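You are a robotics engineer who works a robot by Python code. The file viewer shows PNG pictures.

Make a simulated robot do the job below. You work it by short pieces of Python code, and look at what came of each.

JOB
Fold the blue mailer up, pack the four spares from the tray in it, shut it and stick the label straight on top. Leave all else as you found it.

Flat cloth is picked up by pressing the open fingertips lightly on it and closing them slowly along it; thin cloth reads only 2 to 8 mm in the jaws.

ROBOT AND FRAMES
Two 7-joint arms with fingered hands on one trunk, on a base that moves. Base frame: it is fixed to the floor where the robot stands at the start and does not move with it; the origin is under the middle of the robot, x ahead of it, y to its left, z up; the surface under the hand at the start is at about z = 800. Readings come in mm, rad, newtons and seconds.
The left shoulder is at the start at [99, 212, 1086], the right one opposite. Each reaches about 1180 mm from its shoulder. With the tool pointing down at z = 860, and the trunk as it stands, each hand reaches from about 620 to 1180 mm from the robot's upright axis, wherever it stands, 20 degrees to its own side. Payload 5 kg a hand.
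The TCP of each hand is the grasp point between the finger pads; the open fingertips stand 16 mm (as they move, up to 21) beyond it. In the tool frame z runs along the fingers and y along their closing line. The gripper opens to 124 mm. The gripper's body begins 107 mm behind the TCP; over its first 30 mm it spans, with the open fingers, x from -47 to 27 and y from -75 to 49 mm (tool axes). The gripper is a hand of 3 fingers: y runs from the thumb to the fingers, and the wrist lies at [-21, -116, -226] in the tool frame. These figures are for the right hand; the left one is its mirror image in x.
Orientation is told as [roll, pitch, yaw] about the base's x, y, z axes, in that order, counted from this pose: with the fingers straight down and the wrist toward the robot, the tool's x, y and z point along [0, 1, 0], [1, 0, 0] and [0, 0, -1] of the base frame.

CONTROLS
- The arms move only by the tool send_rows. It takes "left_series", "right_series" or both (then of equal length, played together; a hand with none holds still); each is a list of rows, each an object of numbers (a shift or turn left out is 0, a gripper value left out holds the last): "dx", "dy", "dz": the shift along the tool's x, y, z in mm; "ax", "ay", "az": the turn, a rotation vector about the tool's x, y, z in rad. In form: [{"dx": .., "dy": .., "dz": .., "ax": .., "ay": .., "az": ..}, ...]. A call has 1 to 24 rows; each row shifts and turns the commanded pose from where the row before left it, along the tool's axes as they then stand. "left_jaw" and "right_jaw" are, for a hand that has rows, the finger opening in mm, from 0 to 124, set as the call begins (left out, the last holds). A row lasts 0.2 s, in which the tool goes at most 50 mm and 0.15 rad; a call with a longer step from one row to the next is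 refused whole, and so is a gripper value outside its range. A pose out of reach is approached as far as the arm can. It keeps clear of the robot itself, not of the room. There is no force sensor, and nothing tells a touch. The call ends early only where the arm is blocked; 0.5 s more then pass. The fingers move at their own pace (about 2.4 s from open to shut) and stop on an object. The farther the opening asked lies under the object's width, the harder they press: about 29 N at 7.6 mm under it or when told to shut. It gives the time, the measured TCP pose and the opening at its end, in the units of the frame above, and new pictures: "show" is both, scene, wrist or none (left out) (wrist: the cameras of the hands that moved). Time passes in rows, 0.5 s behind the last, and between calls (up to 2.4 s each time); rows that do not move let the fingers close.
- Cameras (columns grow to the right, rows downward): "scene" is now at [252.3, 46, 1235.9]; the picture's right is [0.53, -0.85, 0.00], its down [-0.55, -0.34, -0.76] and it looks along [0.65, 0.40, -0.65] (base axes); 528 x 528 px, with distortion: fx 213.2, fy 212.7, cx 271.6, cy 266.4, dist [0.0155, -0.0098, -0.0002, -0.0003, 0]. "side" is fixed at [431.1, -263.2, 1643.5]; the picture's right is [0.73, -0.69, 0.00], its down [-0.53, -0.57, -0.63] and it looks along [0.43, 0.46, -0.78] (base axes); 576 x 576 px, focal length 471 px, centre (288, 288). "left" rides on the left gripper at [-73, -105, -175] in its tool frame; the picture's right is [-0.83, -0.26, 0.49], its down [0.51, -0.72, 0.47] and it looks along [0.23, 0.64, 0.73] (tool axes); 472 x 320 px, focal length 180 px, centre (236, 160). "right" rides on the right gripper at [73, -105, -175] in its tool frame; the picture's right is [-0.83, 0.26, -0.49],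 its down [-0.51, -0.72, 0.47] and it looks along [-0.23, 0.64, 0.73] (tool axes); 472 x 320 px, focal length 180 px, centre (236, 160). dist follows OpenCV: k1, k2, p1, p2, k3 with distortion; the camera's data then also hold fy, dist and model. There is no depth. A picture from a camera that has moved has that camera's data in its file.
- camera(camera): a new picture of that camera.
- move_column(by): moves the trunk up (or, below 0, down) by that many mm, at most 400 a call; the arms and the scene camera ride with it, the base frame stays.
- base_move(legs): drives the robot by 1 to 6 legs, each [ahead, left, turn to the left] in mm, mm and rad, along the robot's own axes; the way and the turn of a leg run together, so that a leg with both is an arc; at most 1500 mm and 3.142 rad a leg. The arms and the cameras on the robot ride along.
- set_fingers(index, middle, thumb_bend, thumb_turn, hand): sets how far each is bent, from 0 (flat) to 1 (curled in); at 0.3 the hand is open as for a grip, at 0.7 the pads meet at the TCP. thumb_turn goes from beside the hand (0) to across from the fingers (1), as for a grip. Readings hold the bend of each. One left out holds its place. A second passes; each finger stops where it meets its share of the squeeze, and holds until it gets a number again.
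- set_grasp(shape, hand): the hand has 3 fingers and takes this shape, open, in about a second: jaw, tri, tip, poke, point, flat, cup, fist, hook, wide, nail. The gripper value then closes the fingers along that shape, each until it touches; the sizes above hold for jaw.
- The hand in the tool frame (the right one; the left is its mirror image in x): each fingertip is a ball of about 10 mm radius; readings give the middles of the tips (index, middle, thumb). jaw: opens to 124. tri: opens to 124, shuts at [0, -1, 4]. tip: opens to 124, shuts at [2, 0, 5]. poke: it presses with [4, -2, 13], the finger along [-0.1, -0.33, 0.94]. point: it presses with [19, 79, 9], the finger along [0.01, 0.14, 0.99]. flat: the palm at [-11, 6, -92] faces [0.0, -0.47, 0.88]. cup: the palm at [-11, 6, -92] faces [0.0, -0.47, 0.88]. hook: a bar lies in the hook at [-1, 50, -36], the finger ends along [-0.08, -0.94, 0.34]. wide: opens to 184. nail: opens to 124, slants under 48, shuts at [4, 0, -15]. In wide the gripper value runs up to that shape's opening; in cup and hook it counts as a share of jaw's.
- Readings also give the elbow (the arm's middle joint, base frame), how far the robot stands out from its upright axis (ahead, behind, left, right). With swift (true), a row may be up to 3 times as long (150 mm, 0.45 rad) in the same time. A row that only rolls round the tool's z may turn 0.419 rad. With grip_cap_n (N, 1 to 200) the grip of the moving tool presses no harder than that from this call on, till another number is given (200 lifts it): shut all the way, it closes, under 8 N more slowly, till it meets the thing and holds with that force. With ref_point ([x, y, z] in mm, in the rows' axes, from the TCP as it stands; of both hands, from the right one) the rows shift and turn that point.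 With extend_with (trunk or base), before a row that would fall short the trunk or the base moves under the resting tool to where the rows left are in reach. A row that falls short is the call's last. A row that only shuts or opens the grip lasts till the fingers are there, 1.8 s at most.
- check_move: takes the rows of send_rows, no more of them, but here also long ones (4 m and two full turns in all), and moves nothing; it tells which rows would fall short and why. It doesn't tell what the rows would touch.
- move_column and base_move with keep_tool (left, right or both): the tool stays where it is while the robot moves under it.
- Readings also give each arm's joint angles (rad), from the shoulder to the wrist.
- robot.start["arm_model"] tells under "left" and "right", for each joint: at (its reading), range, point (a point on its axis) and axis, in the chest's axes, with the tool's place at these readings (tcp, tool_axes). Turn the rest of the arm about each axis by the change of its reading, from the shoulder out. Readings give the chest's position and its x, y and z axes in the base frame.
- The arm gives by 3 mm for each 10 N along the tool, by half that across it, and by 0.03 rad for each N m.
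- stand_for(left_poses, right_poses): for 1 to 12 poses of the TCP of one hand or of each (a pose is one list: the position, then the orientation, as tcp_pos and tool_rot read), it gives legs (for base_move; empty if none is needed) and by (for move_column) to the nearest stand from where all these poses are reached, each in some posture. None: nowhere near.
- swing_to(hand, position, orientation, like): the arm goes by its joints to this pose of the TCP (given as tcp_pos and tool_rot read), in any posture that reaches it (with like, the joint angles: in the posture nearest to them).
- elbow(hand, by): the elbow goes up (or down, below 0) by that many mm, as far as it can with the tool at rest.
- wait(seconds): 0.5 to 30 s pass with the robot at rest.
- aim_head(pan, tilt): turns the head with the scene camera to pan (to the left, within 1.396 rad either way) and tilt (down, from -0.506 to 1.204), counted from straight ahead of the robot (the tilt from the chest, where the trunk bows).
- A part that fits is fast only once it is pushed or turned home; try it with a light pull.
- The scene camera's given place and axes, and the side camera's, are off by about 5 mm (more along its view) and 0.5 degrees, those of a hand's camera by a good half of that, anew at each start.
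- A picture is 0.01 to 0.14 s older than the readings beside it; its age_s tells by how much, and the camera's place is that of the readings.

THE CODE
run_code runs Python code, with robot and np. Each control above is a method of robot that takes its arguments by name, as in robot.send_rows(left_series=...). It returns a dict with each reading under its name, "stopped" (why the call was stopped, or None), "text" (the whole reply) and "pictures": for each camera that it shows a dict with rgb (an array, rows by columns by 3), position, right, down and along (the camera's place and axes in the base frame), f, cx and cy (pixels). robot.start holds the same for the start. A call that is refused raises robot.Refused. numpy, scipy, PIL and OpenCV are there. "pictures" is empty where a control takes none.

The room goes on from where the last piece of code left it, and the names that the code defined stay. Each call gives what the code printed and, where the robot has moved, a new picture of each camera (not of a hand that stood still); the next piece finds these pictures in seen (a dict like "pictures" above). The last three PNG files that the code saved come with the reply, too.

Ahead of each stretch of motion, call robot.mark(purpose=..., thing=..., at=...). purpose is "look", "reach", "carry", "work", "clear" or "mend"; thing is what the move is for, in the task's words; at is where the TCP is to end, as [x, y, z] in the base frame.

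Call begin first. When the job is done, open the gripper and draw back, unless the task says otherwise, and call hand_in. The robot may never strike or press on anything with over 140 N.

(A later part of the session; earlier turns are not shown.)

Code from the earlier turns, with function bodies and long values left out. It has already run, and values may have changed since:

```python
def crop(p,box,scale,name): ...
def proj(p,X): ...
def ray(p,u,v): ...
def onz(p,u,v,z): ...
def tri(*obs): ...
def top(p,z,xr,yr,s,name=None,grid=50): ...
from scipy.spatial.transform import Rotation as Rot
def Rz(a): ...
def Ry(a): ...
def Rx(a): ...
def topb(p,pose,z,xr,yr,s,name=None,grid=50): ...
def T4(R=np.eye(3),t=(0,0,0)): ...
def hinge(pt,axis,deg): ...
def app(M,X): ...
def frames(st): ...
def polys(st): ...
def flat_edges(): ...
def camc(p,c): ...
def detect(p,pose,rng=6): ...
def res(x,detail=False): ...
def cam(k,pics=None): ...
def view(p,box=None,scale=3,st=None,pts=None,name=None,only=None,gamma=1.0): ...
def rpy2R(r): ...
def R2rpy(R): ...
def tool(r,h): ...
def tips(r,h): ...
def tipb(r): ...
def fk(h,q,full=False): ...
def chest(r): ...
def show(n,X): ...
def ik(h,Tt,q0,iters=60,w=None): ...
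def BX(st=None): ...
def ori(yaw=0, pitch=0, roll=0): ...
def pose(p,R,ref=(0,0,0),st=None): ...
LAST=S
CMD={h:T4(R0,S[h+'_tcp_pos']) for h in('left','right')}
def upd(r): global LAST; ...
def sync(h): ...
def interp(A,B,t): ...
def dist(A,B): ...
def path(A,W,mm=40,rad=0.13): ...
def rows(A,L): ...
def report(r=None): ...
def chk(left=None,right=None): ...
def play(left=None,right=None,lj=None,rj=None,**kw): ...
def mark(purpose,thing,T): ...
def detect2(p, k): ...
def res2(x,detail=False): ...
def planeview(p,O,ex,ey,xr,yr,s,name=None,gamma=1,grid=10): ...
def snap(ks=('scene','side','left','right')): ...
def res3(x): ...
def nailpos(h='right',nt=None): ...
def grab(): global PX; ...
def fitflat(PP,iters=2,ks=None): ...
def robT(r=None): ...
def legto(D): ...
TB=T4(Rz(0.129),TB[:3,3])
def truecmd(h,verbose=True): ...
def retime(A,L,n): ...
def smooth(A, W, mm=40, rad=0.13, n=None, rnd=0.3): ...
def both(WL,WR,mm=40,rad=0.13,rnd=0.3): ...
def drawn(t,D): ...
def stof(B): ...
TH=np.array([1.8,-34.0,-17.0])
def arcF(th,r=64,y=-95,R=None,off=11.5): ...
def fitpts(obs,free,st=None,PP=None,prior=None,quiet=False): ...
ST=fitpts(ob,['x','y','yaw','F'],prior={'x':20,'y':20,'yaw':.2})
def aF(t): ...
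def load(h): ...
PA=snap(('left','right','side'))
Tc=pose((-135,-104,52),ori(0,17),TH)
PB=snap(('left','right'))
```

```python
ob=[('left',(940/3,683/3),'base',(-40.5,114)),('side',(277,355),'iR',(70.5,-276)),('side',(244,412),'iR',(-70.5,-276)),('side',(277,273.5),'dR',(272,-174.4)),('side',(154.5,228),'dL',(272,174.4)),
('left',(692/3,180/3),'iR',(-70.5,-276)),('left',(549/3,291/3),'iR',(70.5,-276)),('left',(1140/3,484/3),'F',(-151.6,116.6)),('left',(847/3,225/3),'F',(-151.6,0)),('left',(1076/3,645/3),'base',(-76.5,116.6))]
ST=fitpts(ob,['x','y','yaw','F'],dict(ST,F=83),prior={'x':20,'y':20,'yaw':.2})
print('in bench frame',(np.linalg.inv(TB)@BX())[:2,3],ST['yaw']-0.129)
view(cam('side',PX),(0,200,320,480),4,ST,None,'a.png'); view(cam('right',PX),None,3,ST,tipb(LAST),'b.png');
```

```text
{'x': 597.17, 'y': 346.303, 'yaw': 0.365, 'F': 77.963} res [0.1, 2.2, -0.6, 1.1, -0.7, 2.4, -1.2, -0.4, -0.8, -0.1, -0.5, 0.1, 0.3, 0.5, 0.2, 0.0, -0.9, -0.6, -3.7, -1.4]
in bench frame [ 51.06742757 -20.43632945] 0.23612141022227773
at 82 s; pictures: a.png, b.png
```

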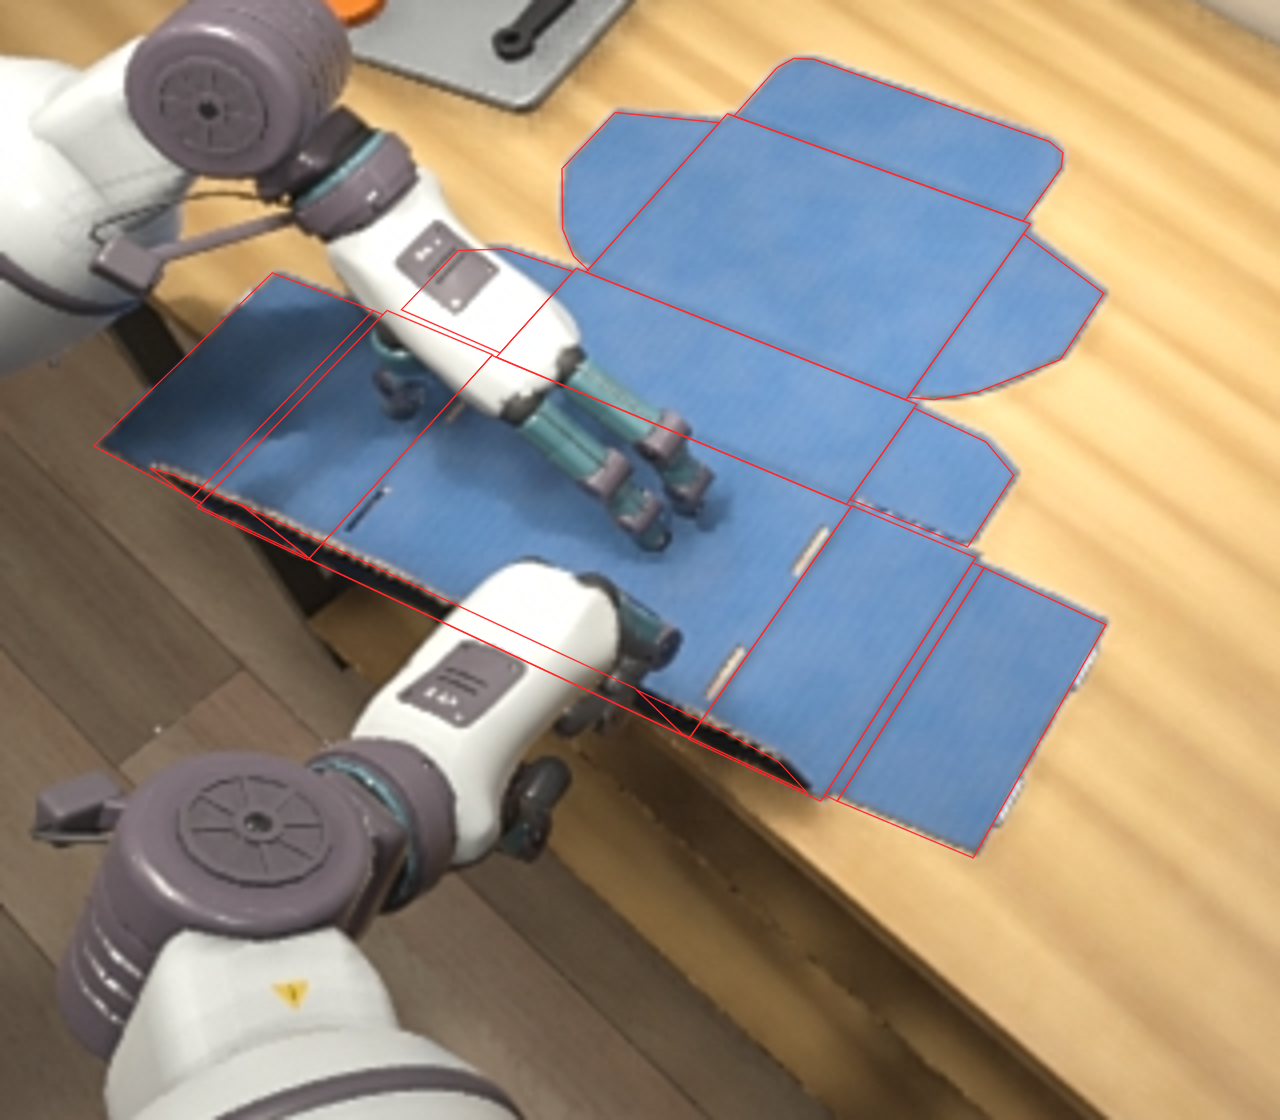

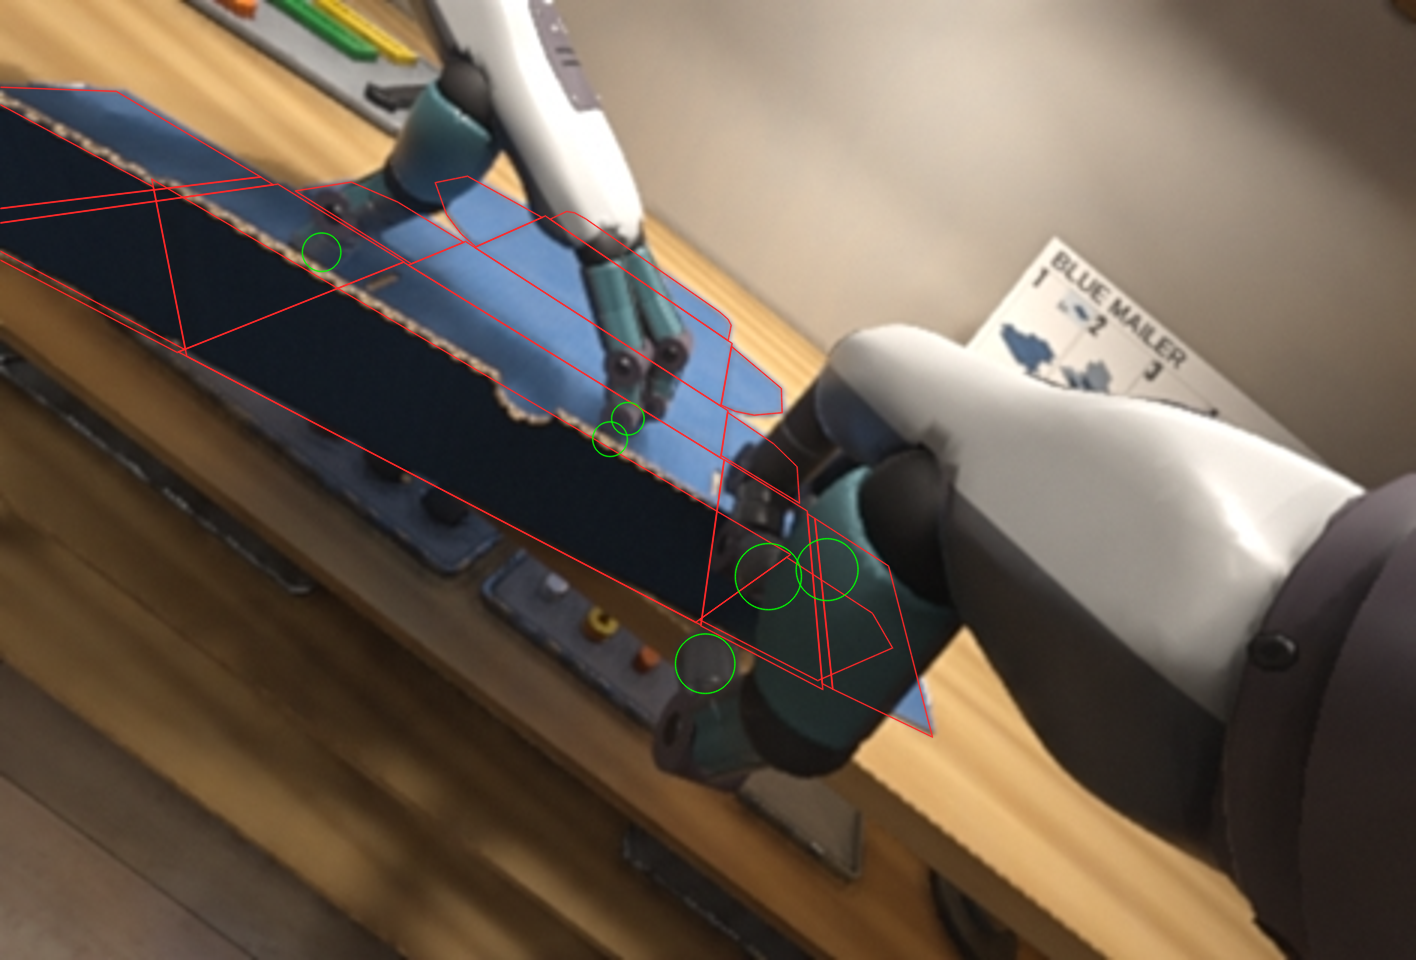

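```python
LT=np.array([0.3,-89.0,-8.0])   # left thumb ball, wide 158
HL0=pose((-50,132,30),ori(-90,5),LT)
FI=np.array([12,131,-24.])
PR=pose((138,-225,55),ori(90,0),FI)
Tl=CMD['left'].copy(); Tl[2,3]+=26
WR=[pose((-118,-110,95),ori(0,14)),pose((-40,-230,110),ori(40,6)),PR]
L,Rr=both([Tl,HL0],WR,40,0.13); L=smooth(CMD['left'],[Tl,HL0],12,0.05)
chk(None,Rr)
mark('reach','back wall of the blue mailer, from its right end',PR)
play(L,Rr)
r=upd(robot.set_grasp(shape='flat',hand='right')); report(); grab()
view(cam('left',PX),None,3,ST,tipb(LAST),'a.png'); view(cam('right',PX),None,3,ST,tipb(LAST),'b.png');
```

```text
right hand would fall short: row 12, 13, 14 (row 12: the arm is stretched; short by 18.0 mm and 0.07 rad; no clear posture reaches the last pose from here; it does with the base 200.0 mm ahead and 0.0 to the left; with extend_with the robot looks for a place from which the rows are in reach)
right fingertips at the last pose, as now bent (base frame): [[864.0, 51.0, 887.0], [878.0, 70.0, 889.0], [875.0, 36.0, 849.0]]
left tcp [-51.2  41.9  29.3] err [-0.9 -0.7 -0.5] [-0.003  0.003 -0.006] gap 157.6 q [1.51, 0.52, -0.64, 1.72, 1.35, -1.46, -0.48]
    tips(box) [[-60.2, -45.3, 44.7], [-36.5, -44.4, 43.2], [-50.0, 131.9, 28.5]] tool [[-8.6, 88.3, -7.5], [15.1, 87.2, -6.1], [0.7, -89.7, -7.3]] [0.23, 0.23, 0.0, 1.0]
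right tcp [  85.5 -308.9   57.9] err [-64.5  47.1  26.9] [ 0.029 -0.016 -0.305] gap 118.9 q [2.19, 0.26, -1.48, 0.17, 2.16, -1.6, -1.62]
    tips(box) [[105.0, -199.9, 84.1], [136.7, -195.3, 77.5], [48.3, -231.7, 115.2]] tool [[13.9, 110.6, -22.9], [-14.9, 124.3, -15.6], [58.0, 64.2, -56.0]] [0.06, 0.04, 0.33, 0.14]
at 86 s; pictures: scene, right, left, side, a.png, b.png
```

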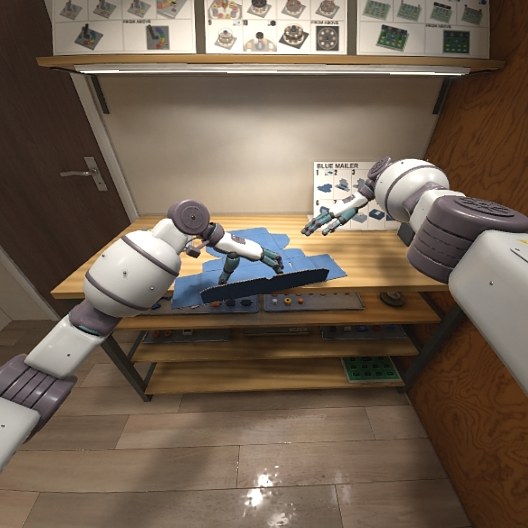

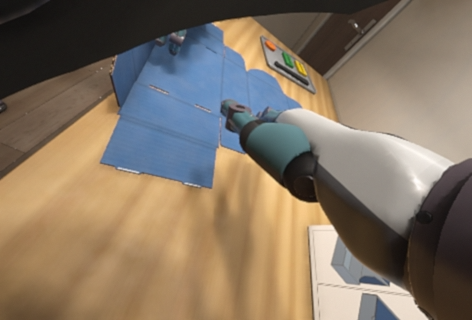

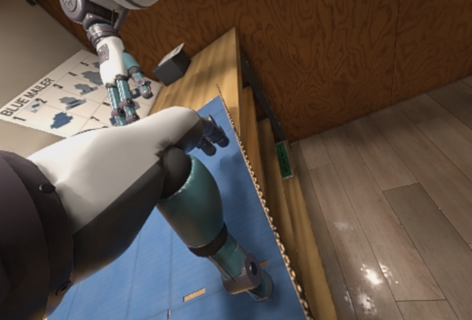

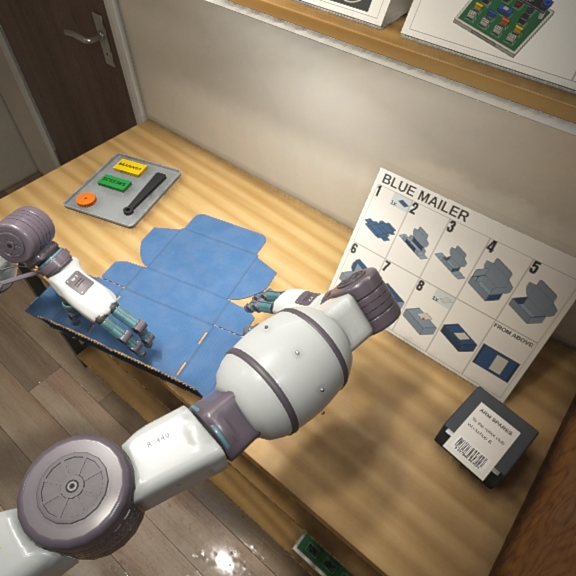

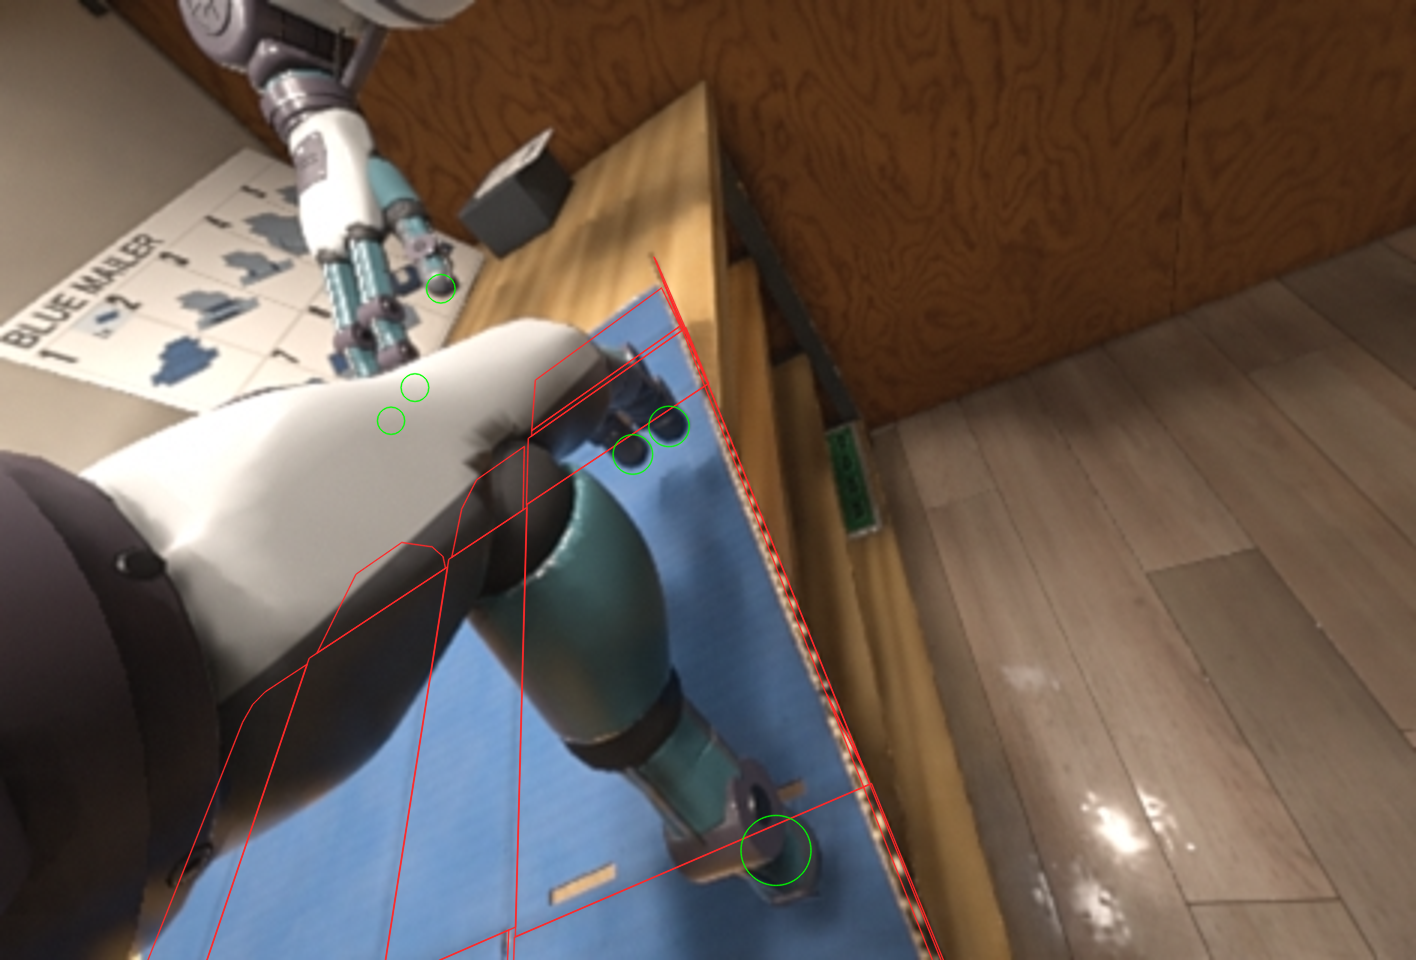

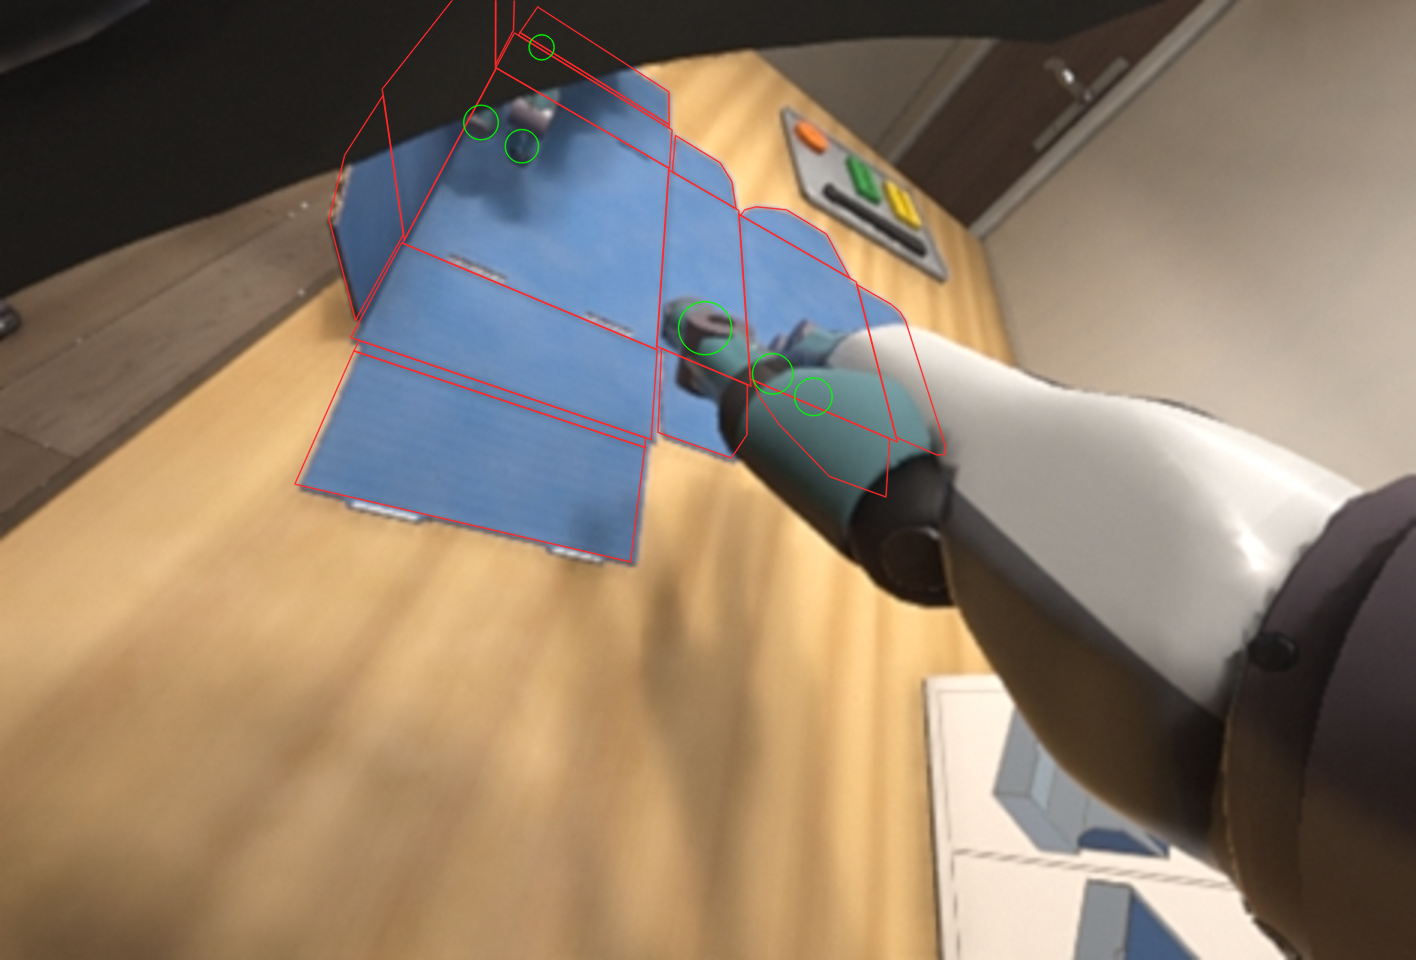

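```python
truecmd('right')
def reach(h,Ts,rob,q0=None,verbose=True):
    C=rob@np.linalg.inv(robT())@chest(LAST); q=np.array(LAST[h+'_joint angles'] if q0 is None else q0); out=[]
    for T in Ts:
        q,e,m=ik(h,np.linalg.inv(C)@T,q,40); out.append((e,m))
        if verbose: print('  ',h,'e %.3f m %.2f'%(e,m),np.round(q,2),np.round(app(np.linalg.inv(BX())@C,fk(h,q,True)[1][3])))
    return out
XB=76.5
FI=np.array([12,128,-27.])
FD=np.array([0,0.88,0.47]); FD/=np.linalg.norm(FD)
def RB(rho,yaw=85,pitch=-6): return ori(yaw,pitch)@Rot.from_rotvec(FD*np.radians(rho)).as_matrix()
print('thumb side after roll',np.round(RB(50)@[1,0,0],2),np.round(RB(-50)@[1,0,0],2))
def arcB(th,r=61,y=-98,R=None,off=11.5):
    t=np.radians(th); return pose((XB+r*np.cos(t)+off*np.sin(t),y,1.5+r*np.sin(t)-off*np.cos(t)),R,FI)
sgn=1 if (RB(50)@[1,0,0])[2]>0.3 else -1
TR=[pose((138,-215,13),RB(0),FI)]+[arcB(t,R=RB(sgn*min(50,max(0,t-20)))) for t in(22,45,70,100,135)]
def tiltL(tau,x=10,y=55,z=-2): return pose((x,y,13+z),Ry(-np.radians(tau))@ori(-90),(0,0,-7.5))
TL=[pose((-50,132,0),ori(-90,5),LT),tiltL(15,25),tiltL(40)]
for X,Y,hd in[(-720,-30,0.30),(-700,-60,0.365)]:
    rob=T4(Rz(hd),(*app(BX(),(X,Y,0))[:2],0)); print(X,Y,hd,rob[:2,3]); reach('right',TR,rob); reach('left',TL,rob)
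```

```text
right 3 shift from my record [-78.3  19.5  27.6] [ 0.038 -0.003 -0.305]
thumb side after roll [-0.6   0.48  0.63] [-0.68 -0.37 -0.63]
-720 -30 0.3 [-64.65593453  61.19535832]
   right e 0.000 m 0.71 [ 2.14  0.72 -1.56  1.16  2.04 -1.29 -1.2 ] [-272. -565.  260.]
   right e 0.000 m 0.79 [ 2.15  0.62 -1.59  1.23  2.01 -1.22 -1.  ] [-240. -524.  263.]
   right e 0.000 m 0.65 [ 2.17  0.61 -1.61  1.19  2.15 -1.36 -0.7 ] [-238. -521.  270.]
   right e 0.000 m 0.54 [ 2.17  0.64 -1.62  1.22  2.32 -1.45 -0.34] [-248. -535.  270.]
   right e 0.000 m 0.54 [ 2.18  0.71 -1.62  1.35  2.32 -1.41 -0.29] [-267. -560.  275.]
   right e 0.000 m 0.56 [ 2.17  0.78 -1.63  1.48  2.3  -1.36 -0.26] [-288. -584.  272.]
   left e 0.000 m 0.51 [ 1.34  0.7  -0.56  1.93  1.52 -1.49 -0.64] [-319.  449.   19.]
   left e 0.000 m 0.58 [ 1.4   0.69 -0.59  1.89  1.32 -1.43 -0.78] [-302.  442.   31.]
   left e 0.000 m 0.36 [ 1.21  0.79 -0.56  2.15  1.01 -1.13 -0.85] [-369.  483.    8.]
-700 -60 0.365 [-35.26244507  40.31419989]
   right e 0.000 m 0.77 [ 2.14  0.85 -1.57  1.32  2.02 -1.24 -1.1 ] [-256. -609.  263.]
   right e 0.000 m 0.81 [ 2.15  0.72 -1.6   1.38  1.98 -1.17 -0.9 ] [-217. -564.  265.]
   right e 0.000 m 0.71 [ 2.17  0.72 -1.61  1.34  2.14 -1.3  -0.61] [-216. -563.  271.]
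   right e 0.000 m 0.55 [ 2.17  0.75 -1.62  1.37  2.31 -1.37 -0.27] [-226. -576.  272.]
   right e 0.000 m 0.56 [ 2.19  0.81 -1.62  1.48  2.3  -1.34 -0.22] [-244. -597.  277.]
   right e 0.000 m 0.57 [ 2.18  0.87 -1.63  1.6   2.29 -1.29 -0.19] [-264. -618.  274.]
   left e 0.000 m 0.50 [ 1.35  0.69 -0.58  1.95  1.54 -1.51 -0.66] [-327.  439.   18.]
   left e 0.000 m 0.57 [ 1.41  0.68 -0.61  1.91  1.34 -1.44 -0.81] [-309.  432.   29.]
   left e 0.000 m 0.35 [ 1.21  0.78 -0.57  2.17  1.04 -1.13 -0.89] [-381.  471.    5.]
at 86 s; pictures: scene, side
```

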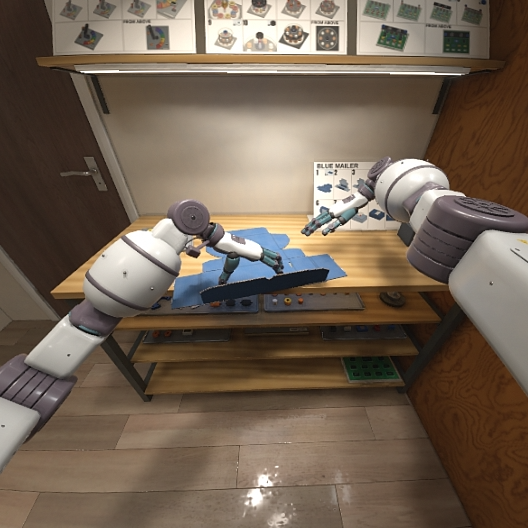

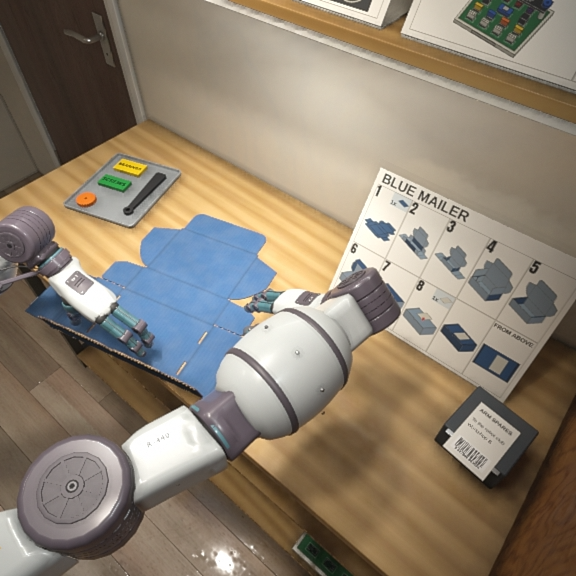

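```python
print('bench right front corner',np.round(onz(cam('scene',PX),497,283,800)),'wall foot',np.round(onz(cam('scene',PX),440,470,0)),np.round(onz(cam('scene',PX),408,400,0)))
rob=T4(Rz(0.30),(*app(BX(),(-720,-30,0))[:2],0)); lg=legto(np.linalg.inv(robT())@rob); print(lg)
mark('reach','back wall of the blue mailer, from its right end',TR[0])
r=upd(robot.base_move(legs=[lg],keep_tool='both')); print(r['robot x, y, heading'],r['right_elbow'])
truecmd('left');truecmd('right')
r=upd(robot.set_fingers(index=0.0,middle=0.0,thumb_bend=0.0,thumb_turn=1.0,hand='right')); report(); grab()
view(cam('right',PX),None,3,ST,tipb(LAST),'b.png'); view(cam('scene',PX),(130,130,430,340),4,ST,tipb(LAST),'a.png');
```

```text
bench right front corner [ 642. -407.  800.] wall foot [ 350. -435.    0.] [ 628. -413.    0.]
[120.07776167938852, -212.87568368516645, 0.20700000000000002]
[-59.2, 61.8, 0.305] [509.2, -352.1, 1083.5]
left 6 shift from my record [-0.9  3.5 -0.7] [ 0.001  0.001 -0.003]
right 6 shift from my record [1.4 3.  0.8] [-0.007 -0.003  0.001]
left tcp [-50.   46.5  29.6] err [-0.1  0.3  0.5] [-0.004 -0.001 -0.001] gap 157.6 q [1.38, 0.7, -0.55, 1.94, 1.55, -1.52, -0.61]
    tips(box) [[-58.8, -40.7, 45.0], [-35.1, -39.8, 43.5], [-49.0, 136.5, 28.8]] tool [[-8.6, 88.3, -7.5], [15.1, 87.2, -6.1], [0.7, -89.7, -7.3]] [0.23, 0.23, 0.0, 1.0]
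right tcp [  85.7 -307.9   58.9] err [-0.4 -0.4 -0.4] [ 0.004 -0.001  0.   ] gap 199.3 q [2.2, 0.9, -1.57, 1.5, 2.06, -1.08, -0.87]
    tips(box) [[104.7, -190.7, 93.0], [138.2, -187.5, 87.5], [-38.4, -349.8, 100.9]] tool [[16.6, 118.6, -30.4], [-14.3, 131.5, -24.1], [105.3, -75.7, -45.9]] [0.0, 0.0, 0.15, 0.33]
at 94 s; pictures: scene, right, left, side, b.png, a.png
```

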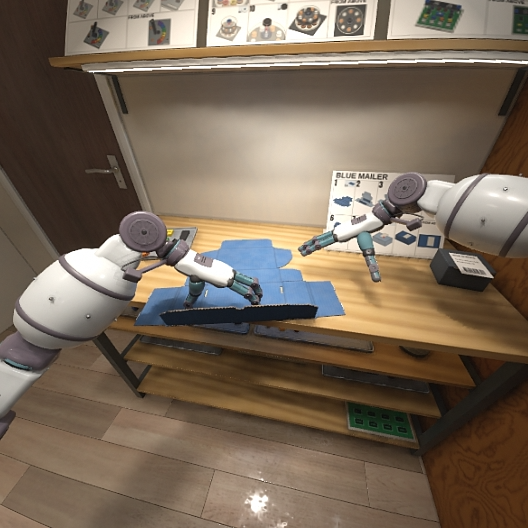

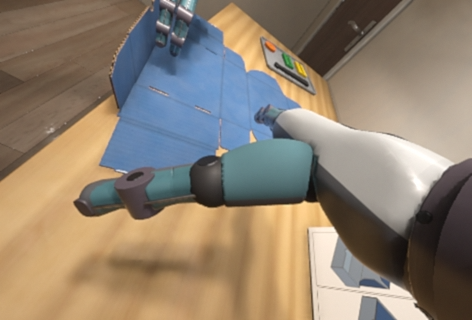

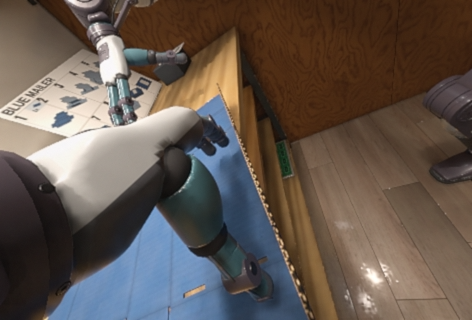

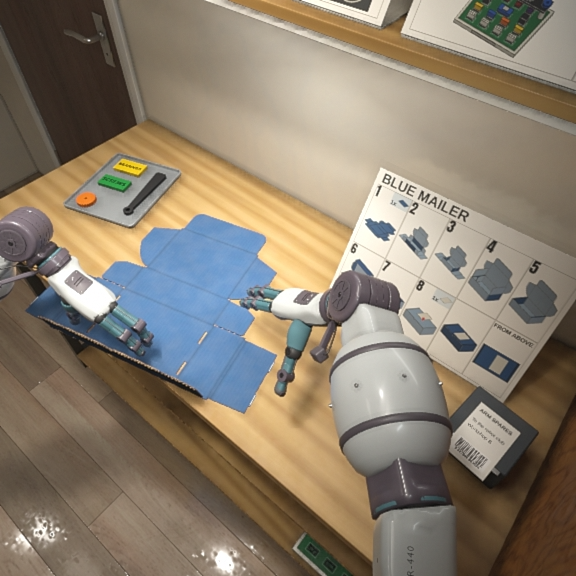

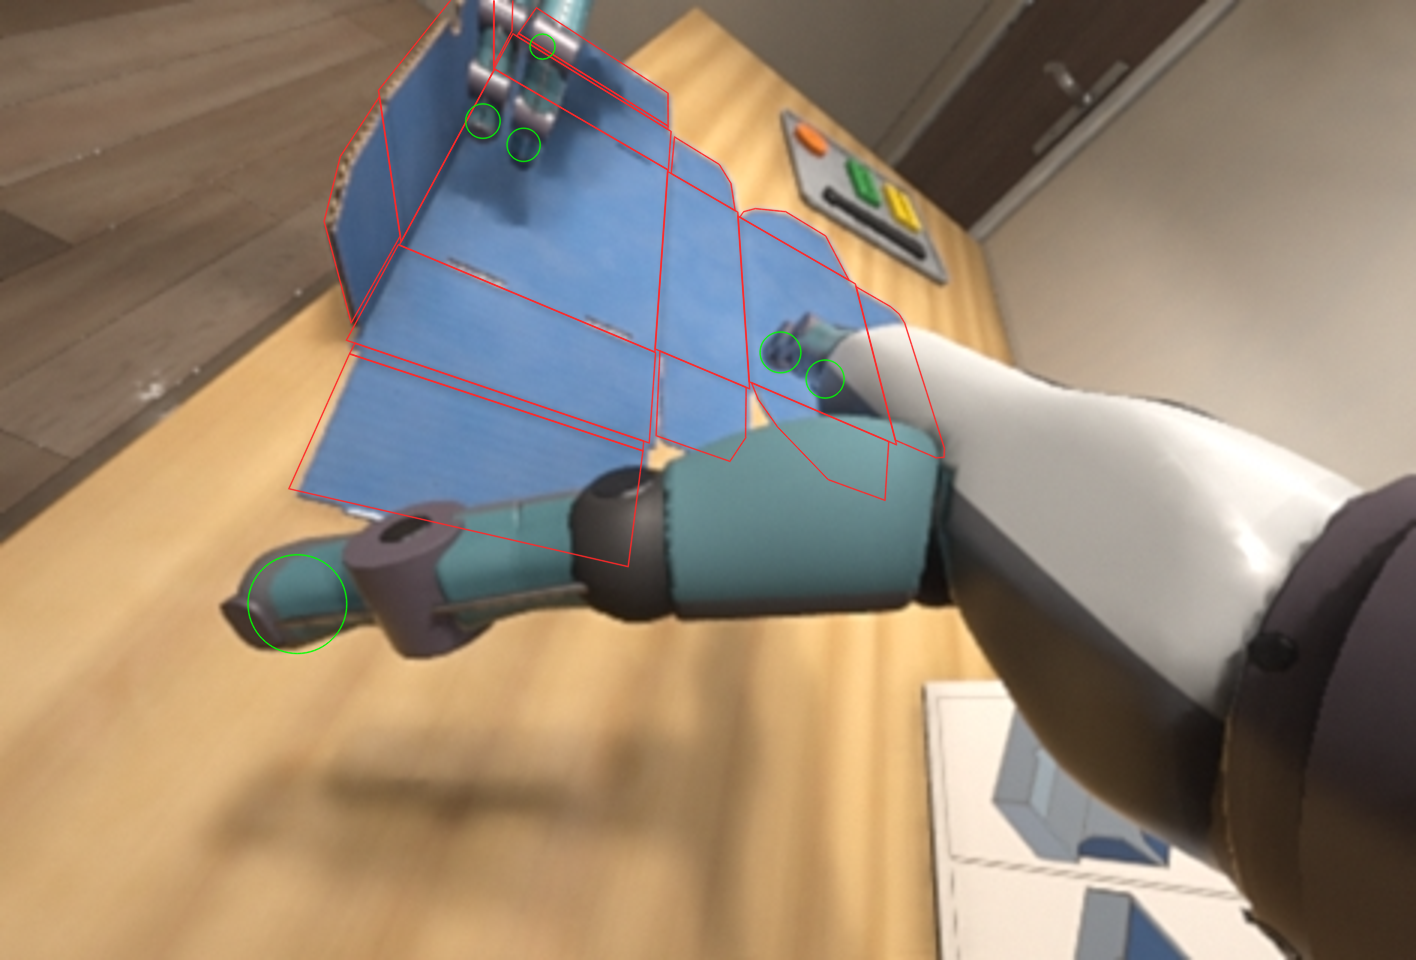

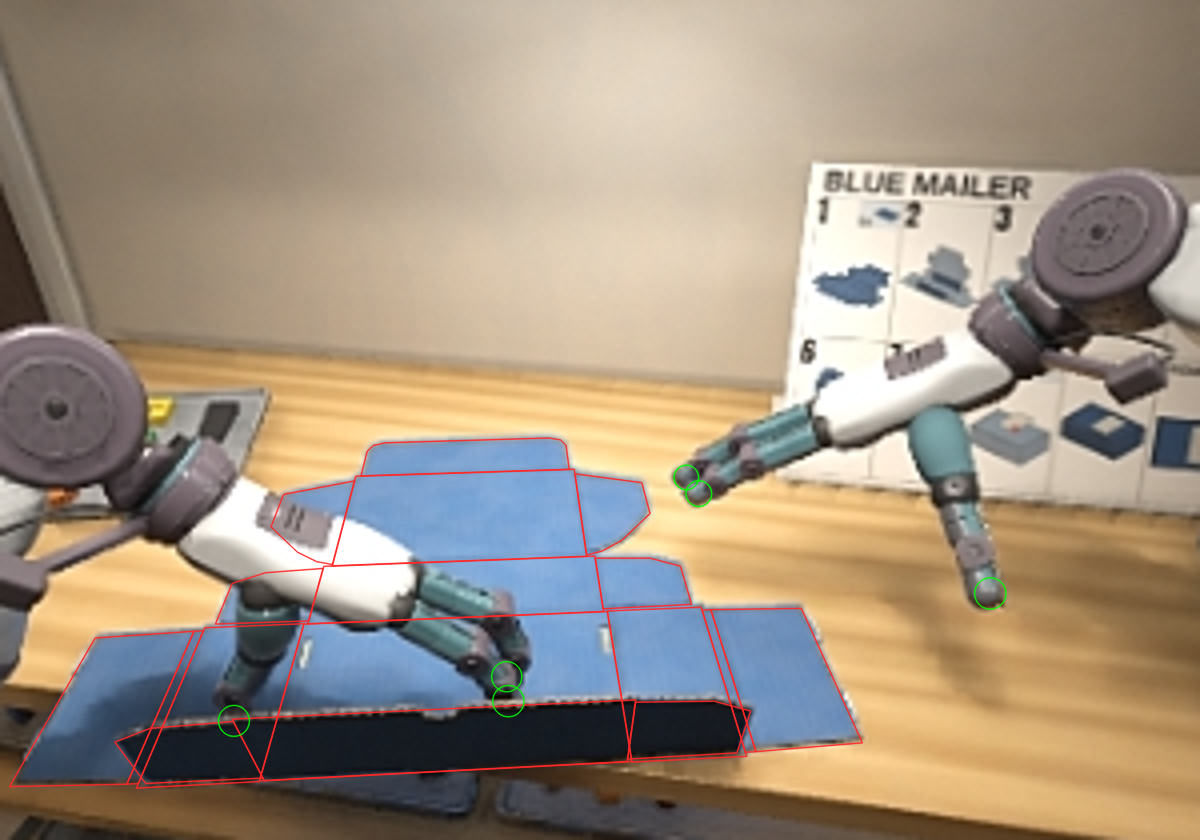

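```python
r=robot.camera(camera='scene'); print(r['text']); LAST.update({k:v for k,v in r.items() if k!='pictures'})
view(cam('scene',PX),(380,300,528,528),5,name='a.png',gamma=0.6)
view(cam('left',PX),(200,0,472,200),5,name='b.png',gamma=0.6)
view(cam('side',PX),(450,300,576,576),4,name='c.png',gamma=0.6);
```

```text
taken
at 94 s; pictures: a.png, b.png, c.png
```

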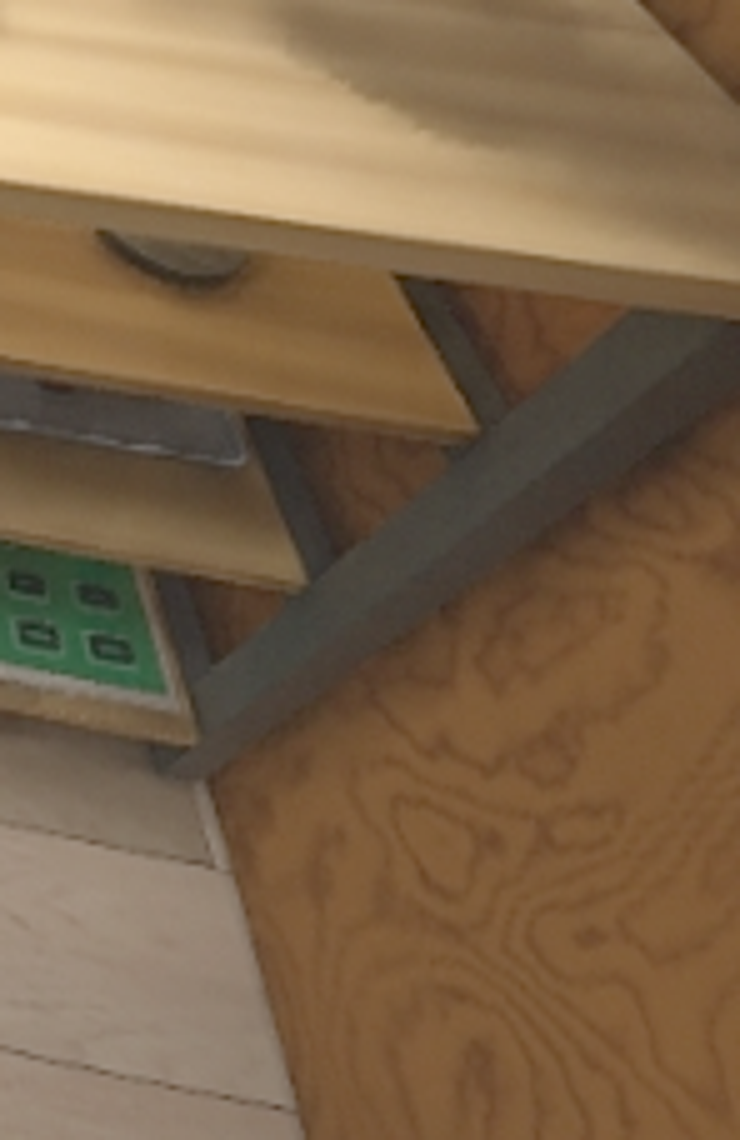

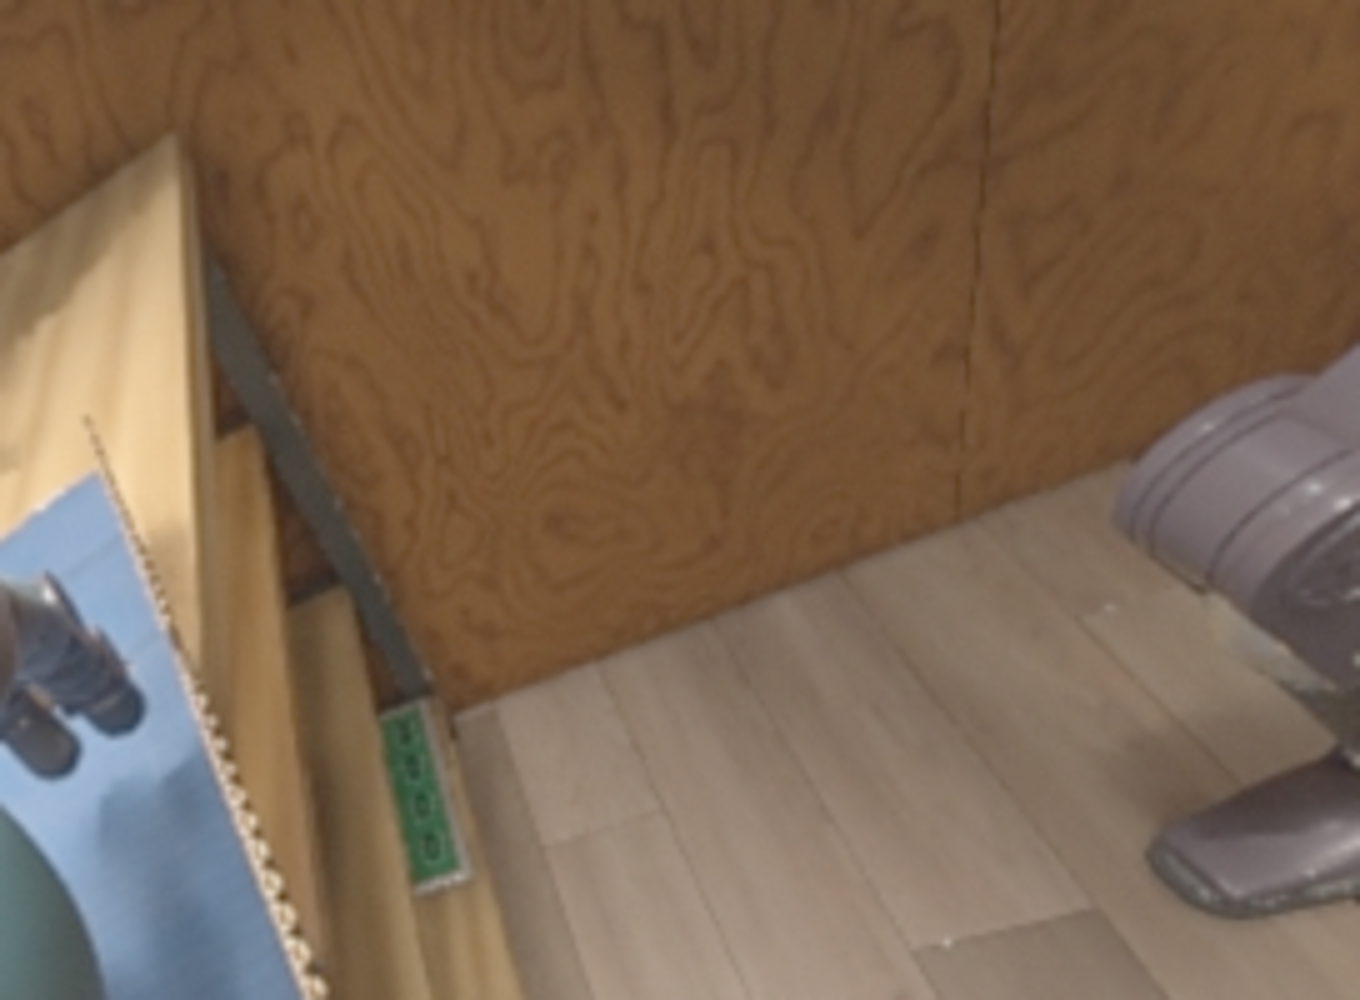

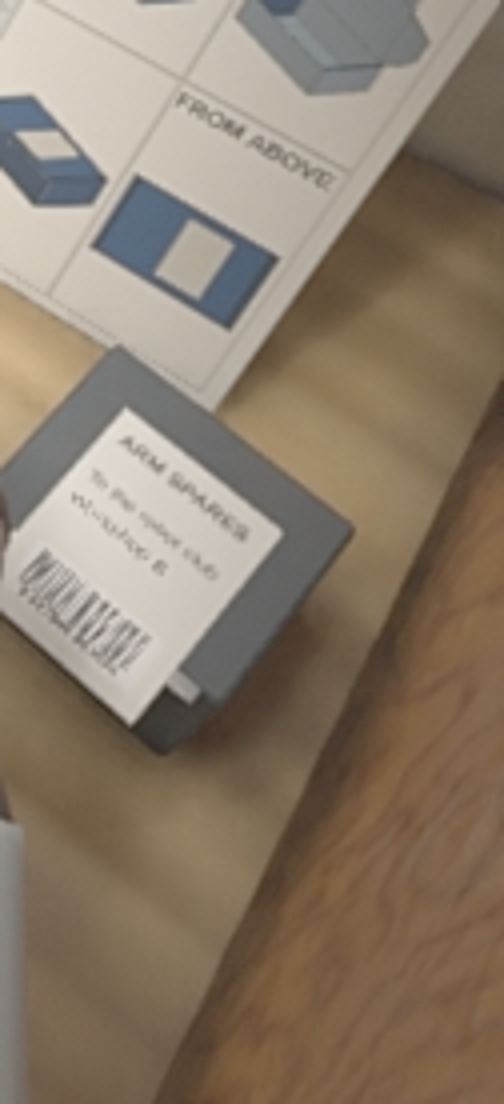

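```python
W=[onz(cam('scene',PX),380+u/5,300+v/5,0) for u,v in[(212,785),(305,1135)]]+[onz(cam('left',PX),200+u/5,v/5,0) for u,v in[(460,715),(960,522),(1130,458)]]
print(np.round(W)); print(np.round(app(np.linalg.inv(TB),W)))
print('bench corner',np.round(app(np.linalg.inv(TB),onz(cam('left',PX),200+175/5,133/5,800))), np.round(app(np.linalg.inv(TB),onz(cam('side',PX),450+160/4,300+1100/4,800))))
print('elbow',np.round(app(np.linalg.inv(TB),LAST['right_elbow'])),LAST['stands out'],LAST['robot x, y, heading'])
print(robot.check_move(right_series=[{}])['text'])
```

```text
[[ 664. -422.    0.]
 [ 453. -444.    0.]
 [ 652. -420.    0.]
 [  60. -496.    0.]
 [ -95. -514.   -0.]]
[[  19. -791. -800.]
 [-194. -786. -800.]
 [   7. -787. -800.]
 [-590. -787. -800.]
 [-746. -784. -800.]]
bench corner [  -4. -776.    0.] [  95. -779.    0.]
elbow [-129. -702.  286.] [879.0, 297.0, 601.0, 646.0] [-59.2, 61.8, 0.305]
every row is in reach
right fingertips at the last pose, as now bent (base frame): [[763.0, 207.0, 893.0], [794.0, 221.0, 887.0], [687.0, 6.0, 901.0]]
at 94 s; pictures: scene, side
```

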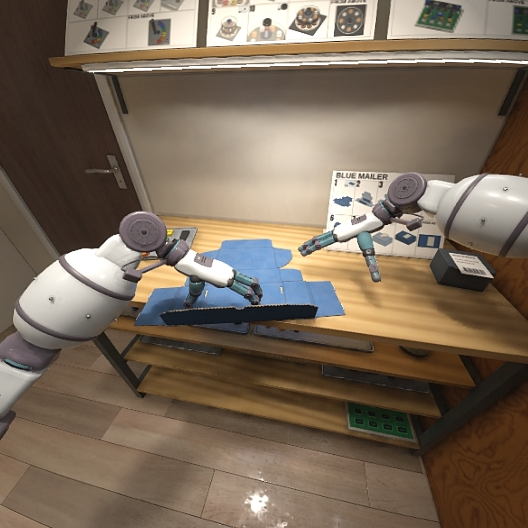

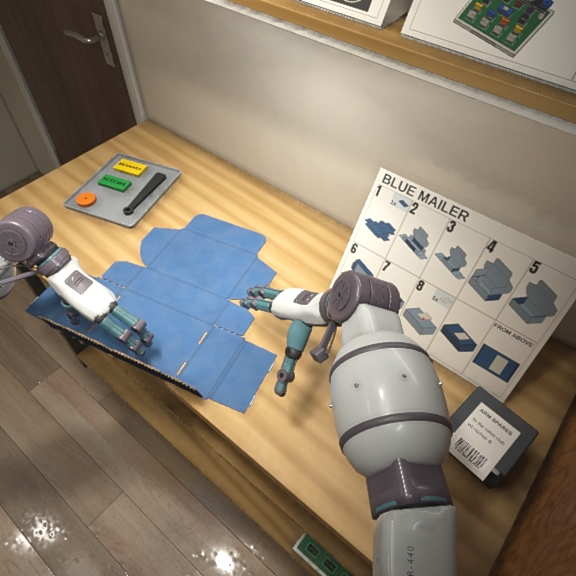

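```python
def simq(h,L):
    C=np.linalg.inv(chest(LAST)); q=np.array(LAST[h+'_joint angles']); out=[]
    for T in L:
        q,e,m=ik(h,C@T,q,11); out.append((q,e,m,app(np.linalg.inv(TB)@chest(LAST),fk(h,q,True)[1][3])))
    return out
def go(left=None,right=None,lj=None,rj=None,lim=-703,**kw):
    for h,L in(('left',left),('right',right)):
        if not L: continue
        LL=L if len(L)<=24 else [L[i] for i in np.linspace(0,len(L)-1,24).round().astype(int)]
        if h=='right':
            ey=[o[3][1] for o in simq(h,L)]; print('right elbow y min/end %.0f %.0f'%(min(ey),ey[-1]))
            if min(ey)<lim: raise RuntimeError('elbow near wall')
    n=max(len(L) for L in(left,right) if L); kw2={}
    for h,L in(('left',left),('right',right)):
        if L:
            L=list(L)+[L[-1]]*(n-len(L)); kw2[h+'_series']=rows(CMD[h],L if n<=24 else [L[i] for i in np.linspace(0,n-1,24).round().astype(int)])
    t=robot.check_move(**kw2)['text']
    if not t.startswith('every row'): raise RuntimeError(t)
    r=play(left,right,lj,rj,**kw)
    if right: print('right elbow now',np.round(app(np.linalg.inv(TB),LAST['right_elbow'])))
    return r
FI=np.array([16.6,118.6,-30.4])
def RB(rho,yaw=85,pitch=-3): return ori(yaw,pitch)@Rot.from_rotvec(FD*np.radians(rho)).as_matrix()
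PR=pose((132,-216,20),RB(0),FI)
Rr=smooth(CMD['right'],[pose((130,-212,60),RB(0),FI),PR],25,0.08)
L=[pose((-55,132,z),ori(-90,5),LT) for z in(22,16,13,10,7.5,5.5)]
mark('reach','back wall of the blue mailer, under its right ear',PR)
go(L,Rr); report(); grab()
view(cam('right',PX),None,3,ST,tipb(LAST),'b.png'); view(cam('scene',PX),(130,130,430,340),4,ST,tipb(LAST),'a.png');
```

```text
right elbow y min/end -685 -634
right elbow now [ -87. -637.  257.]
left tcp [-54.4  41.3   5.3] err [ 0.9 -1.4  0. ] [ 0.007 -0.001  0.002] gap 158.4 q [1.35, 0.7, -0.56, 1.95, 1.52, -1.5, -0.61]
    tips(box) [[-62.9, -46.2, 19.8], [-39.2, -45.2, 18.4], [-53.9, 130.8, 6.9]] tool [[-8.6, 88.3, -7.5], [15.1, 87.2, -6.1], [0.7, -89.1, -8.7]] [0.23, 0.23, 0.0, 1.0]
right tcp [ 136.5 -339.    -4.3] err [-1.6 -2.  -0.1] [ 0.001 -0.    -0.001] gap 202.2 q [2.13, 0.74, -1.56, 1.16, 2.09, -1.27, -1.23]
    tips(box) [[130.5, -218.0, 20.0], [162.4, -208.2, 13.1], [111.3, -434.3, 10.7]] tool [[16.6, 118.6, -30.4], [-14.3, 131.5, -24.1], [16.7, -97.8, -10.0]] [0.0, 0.0, 0.05, 0.9]
at 96 s; pictures: scene, right, left, side, b.png, a.png
```

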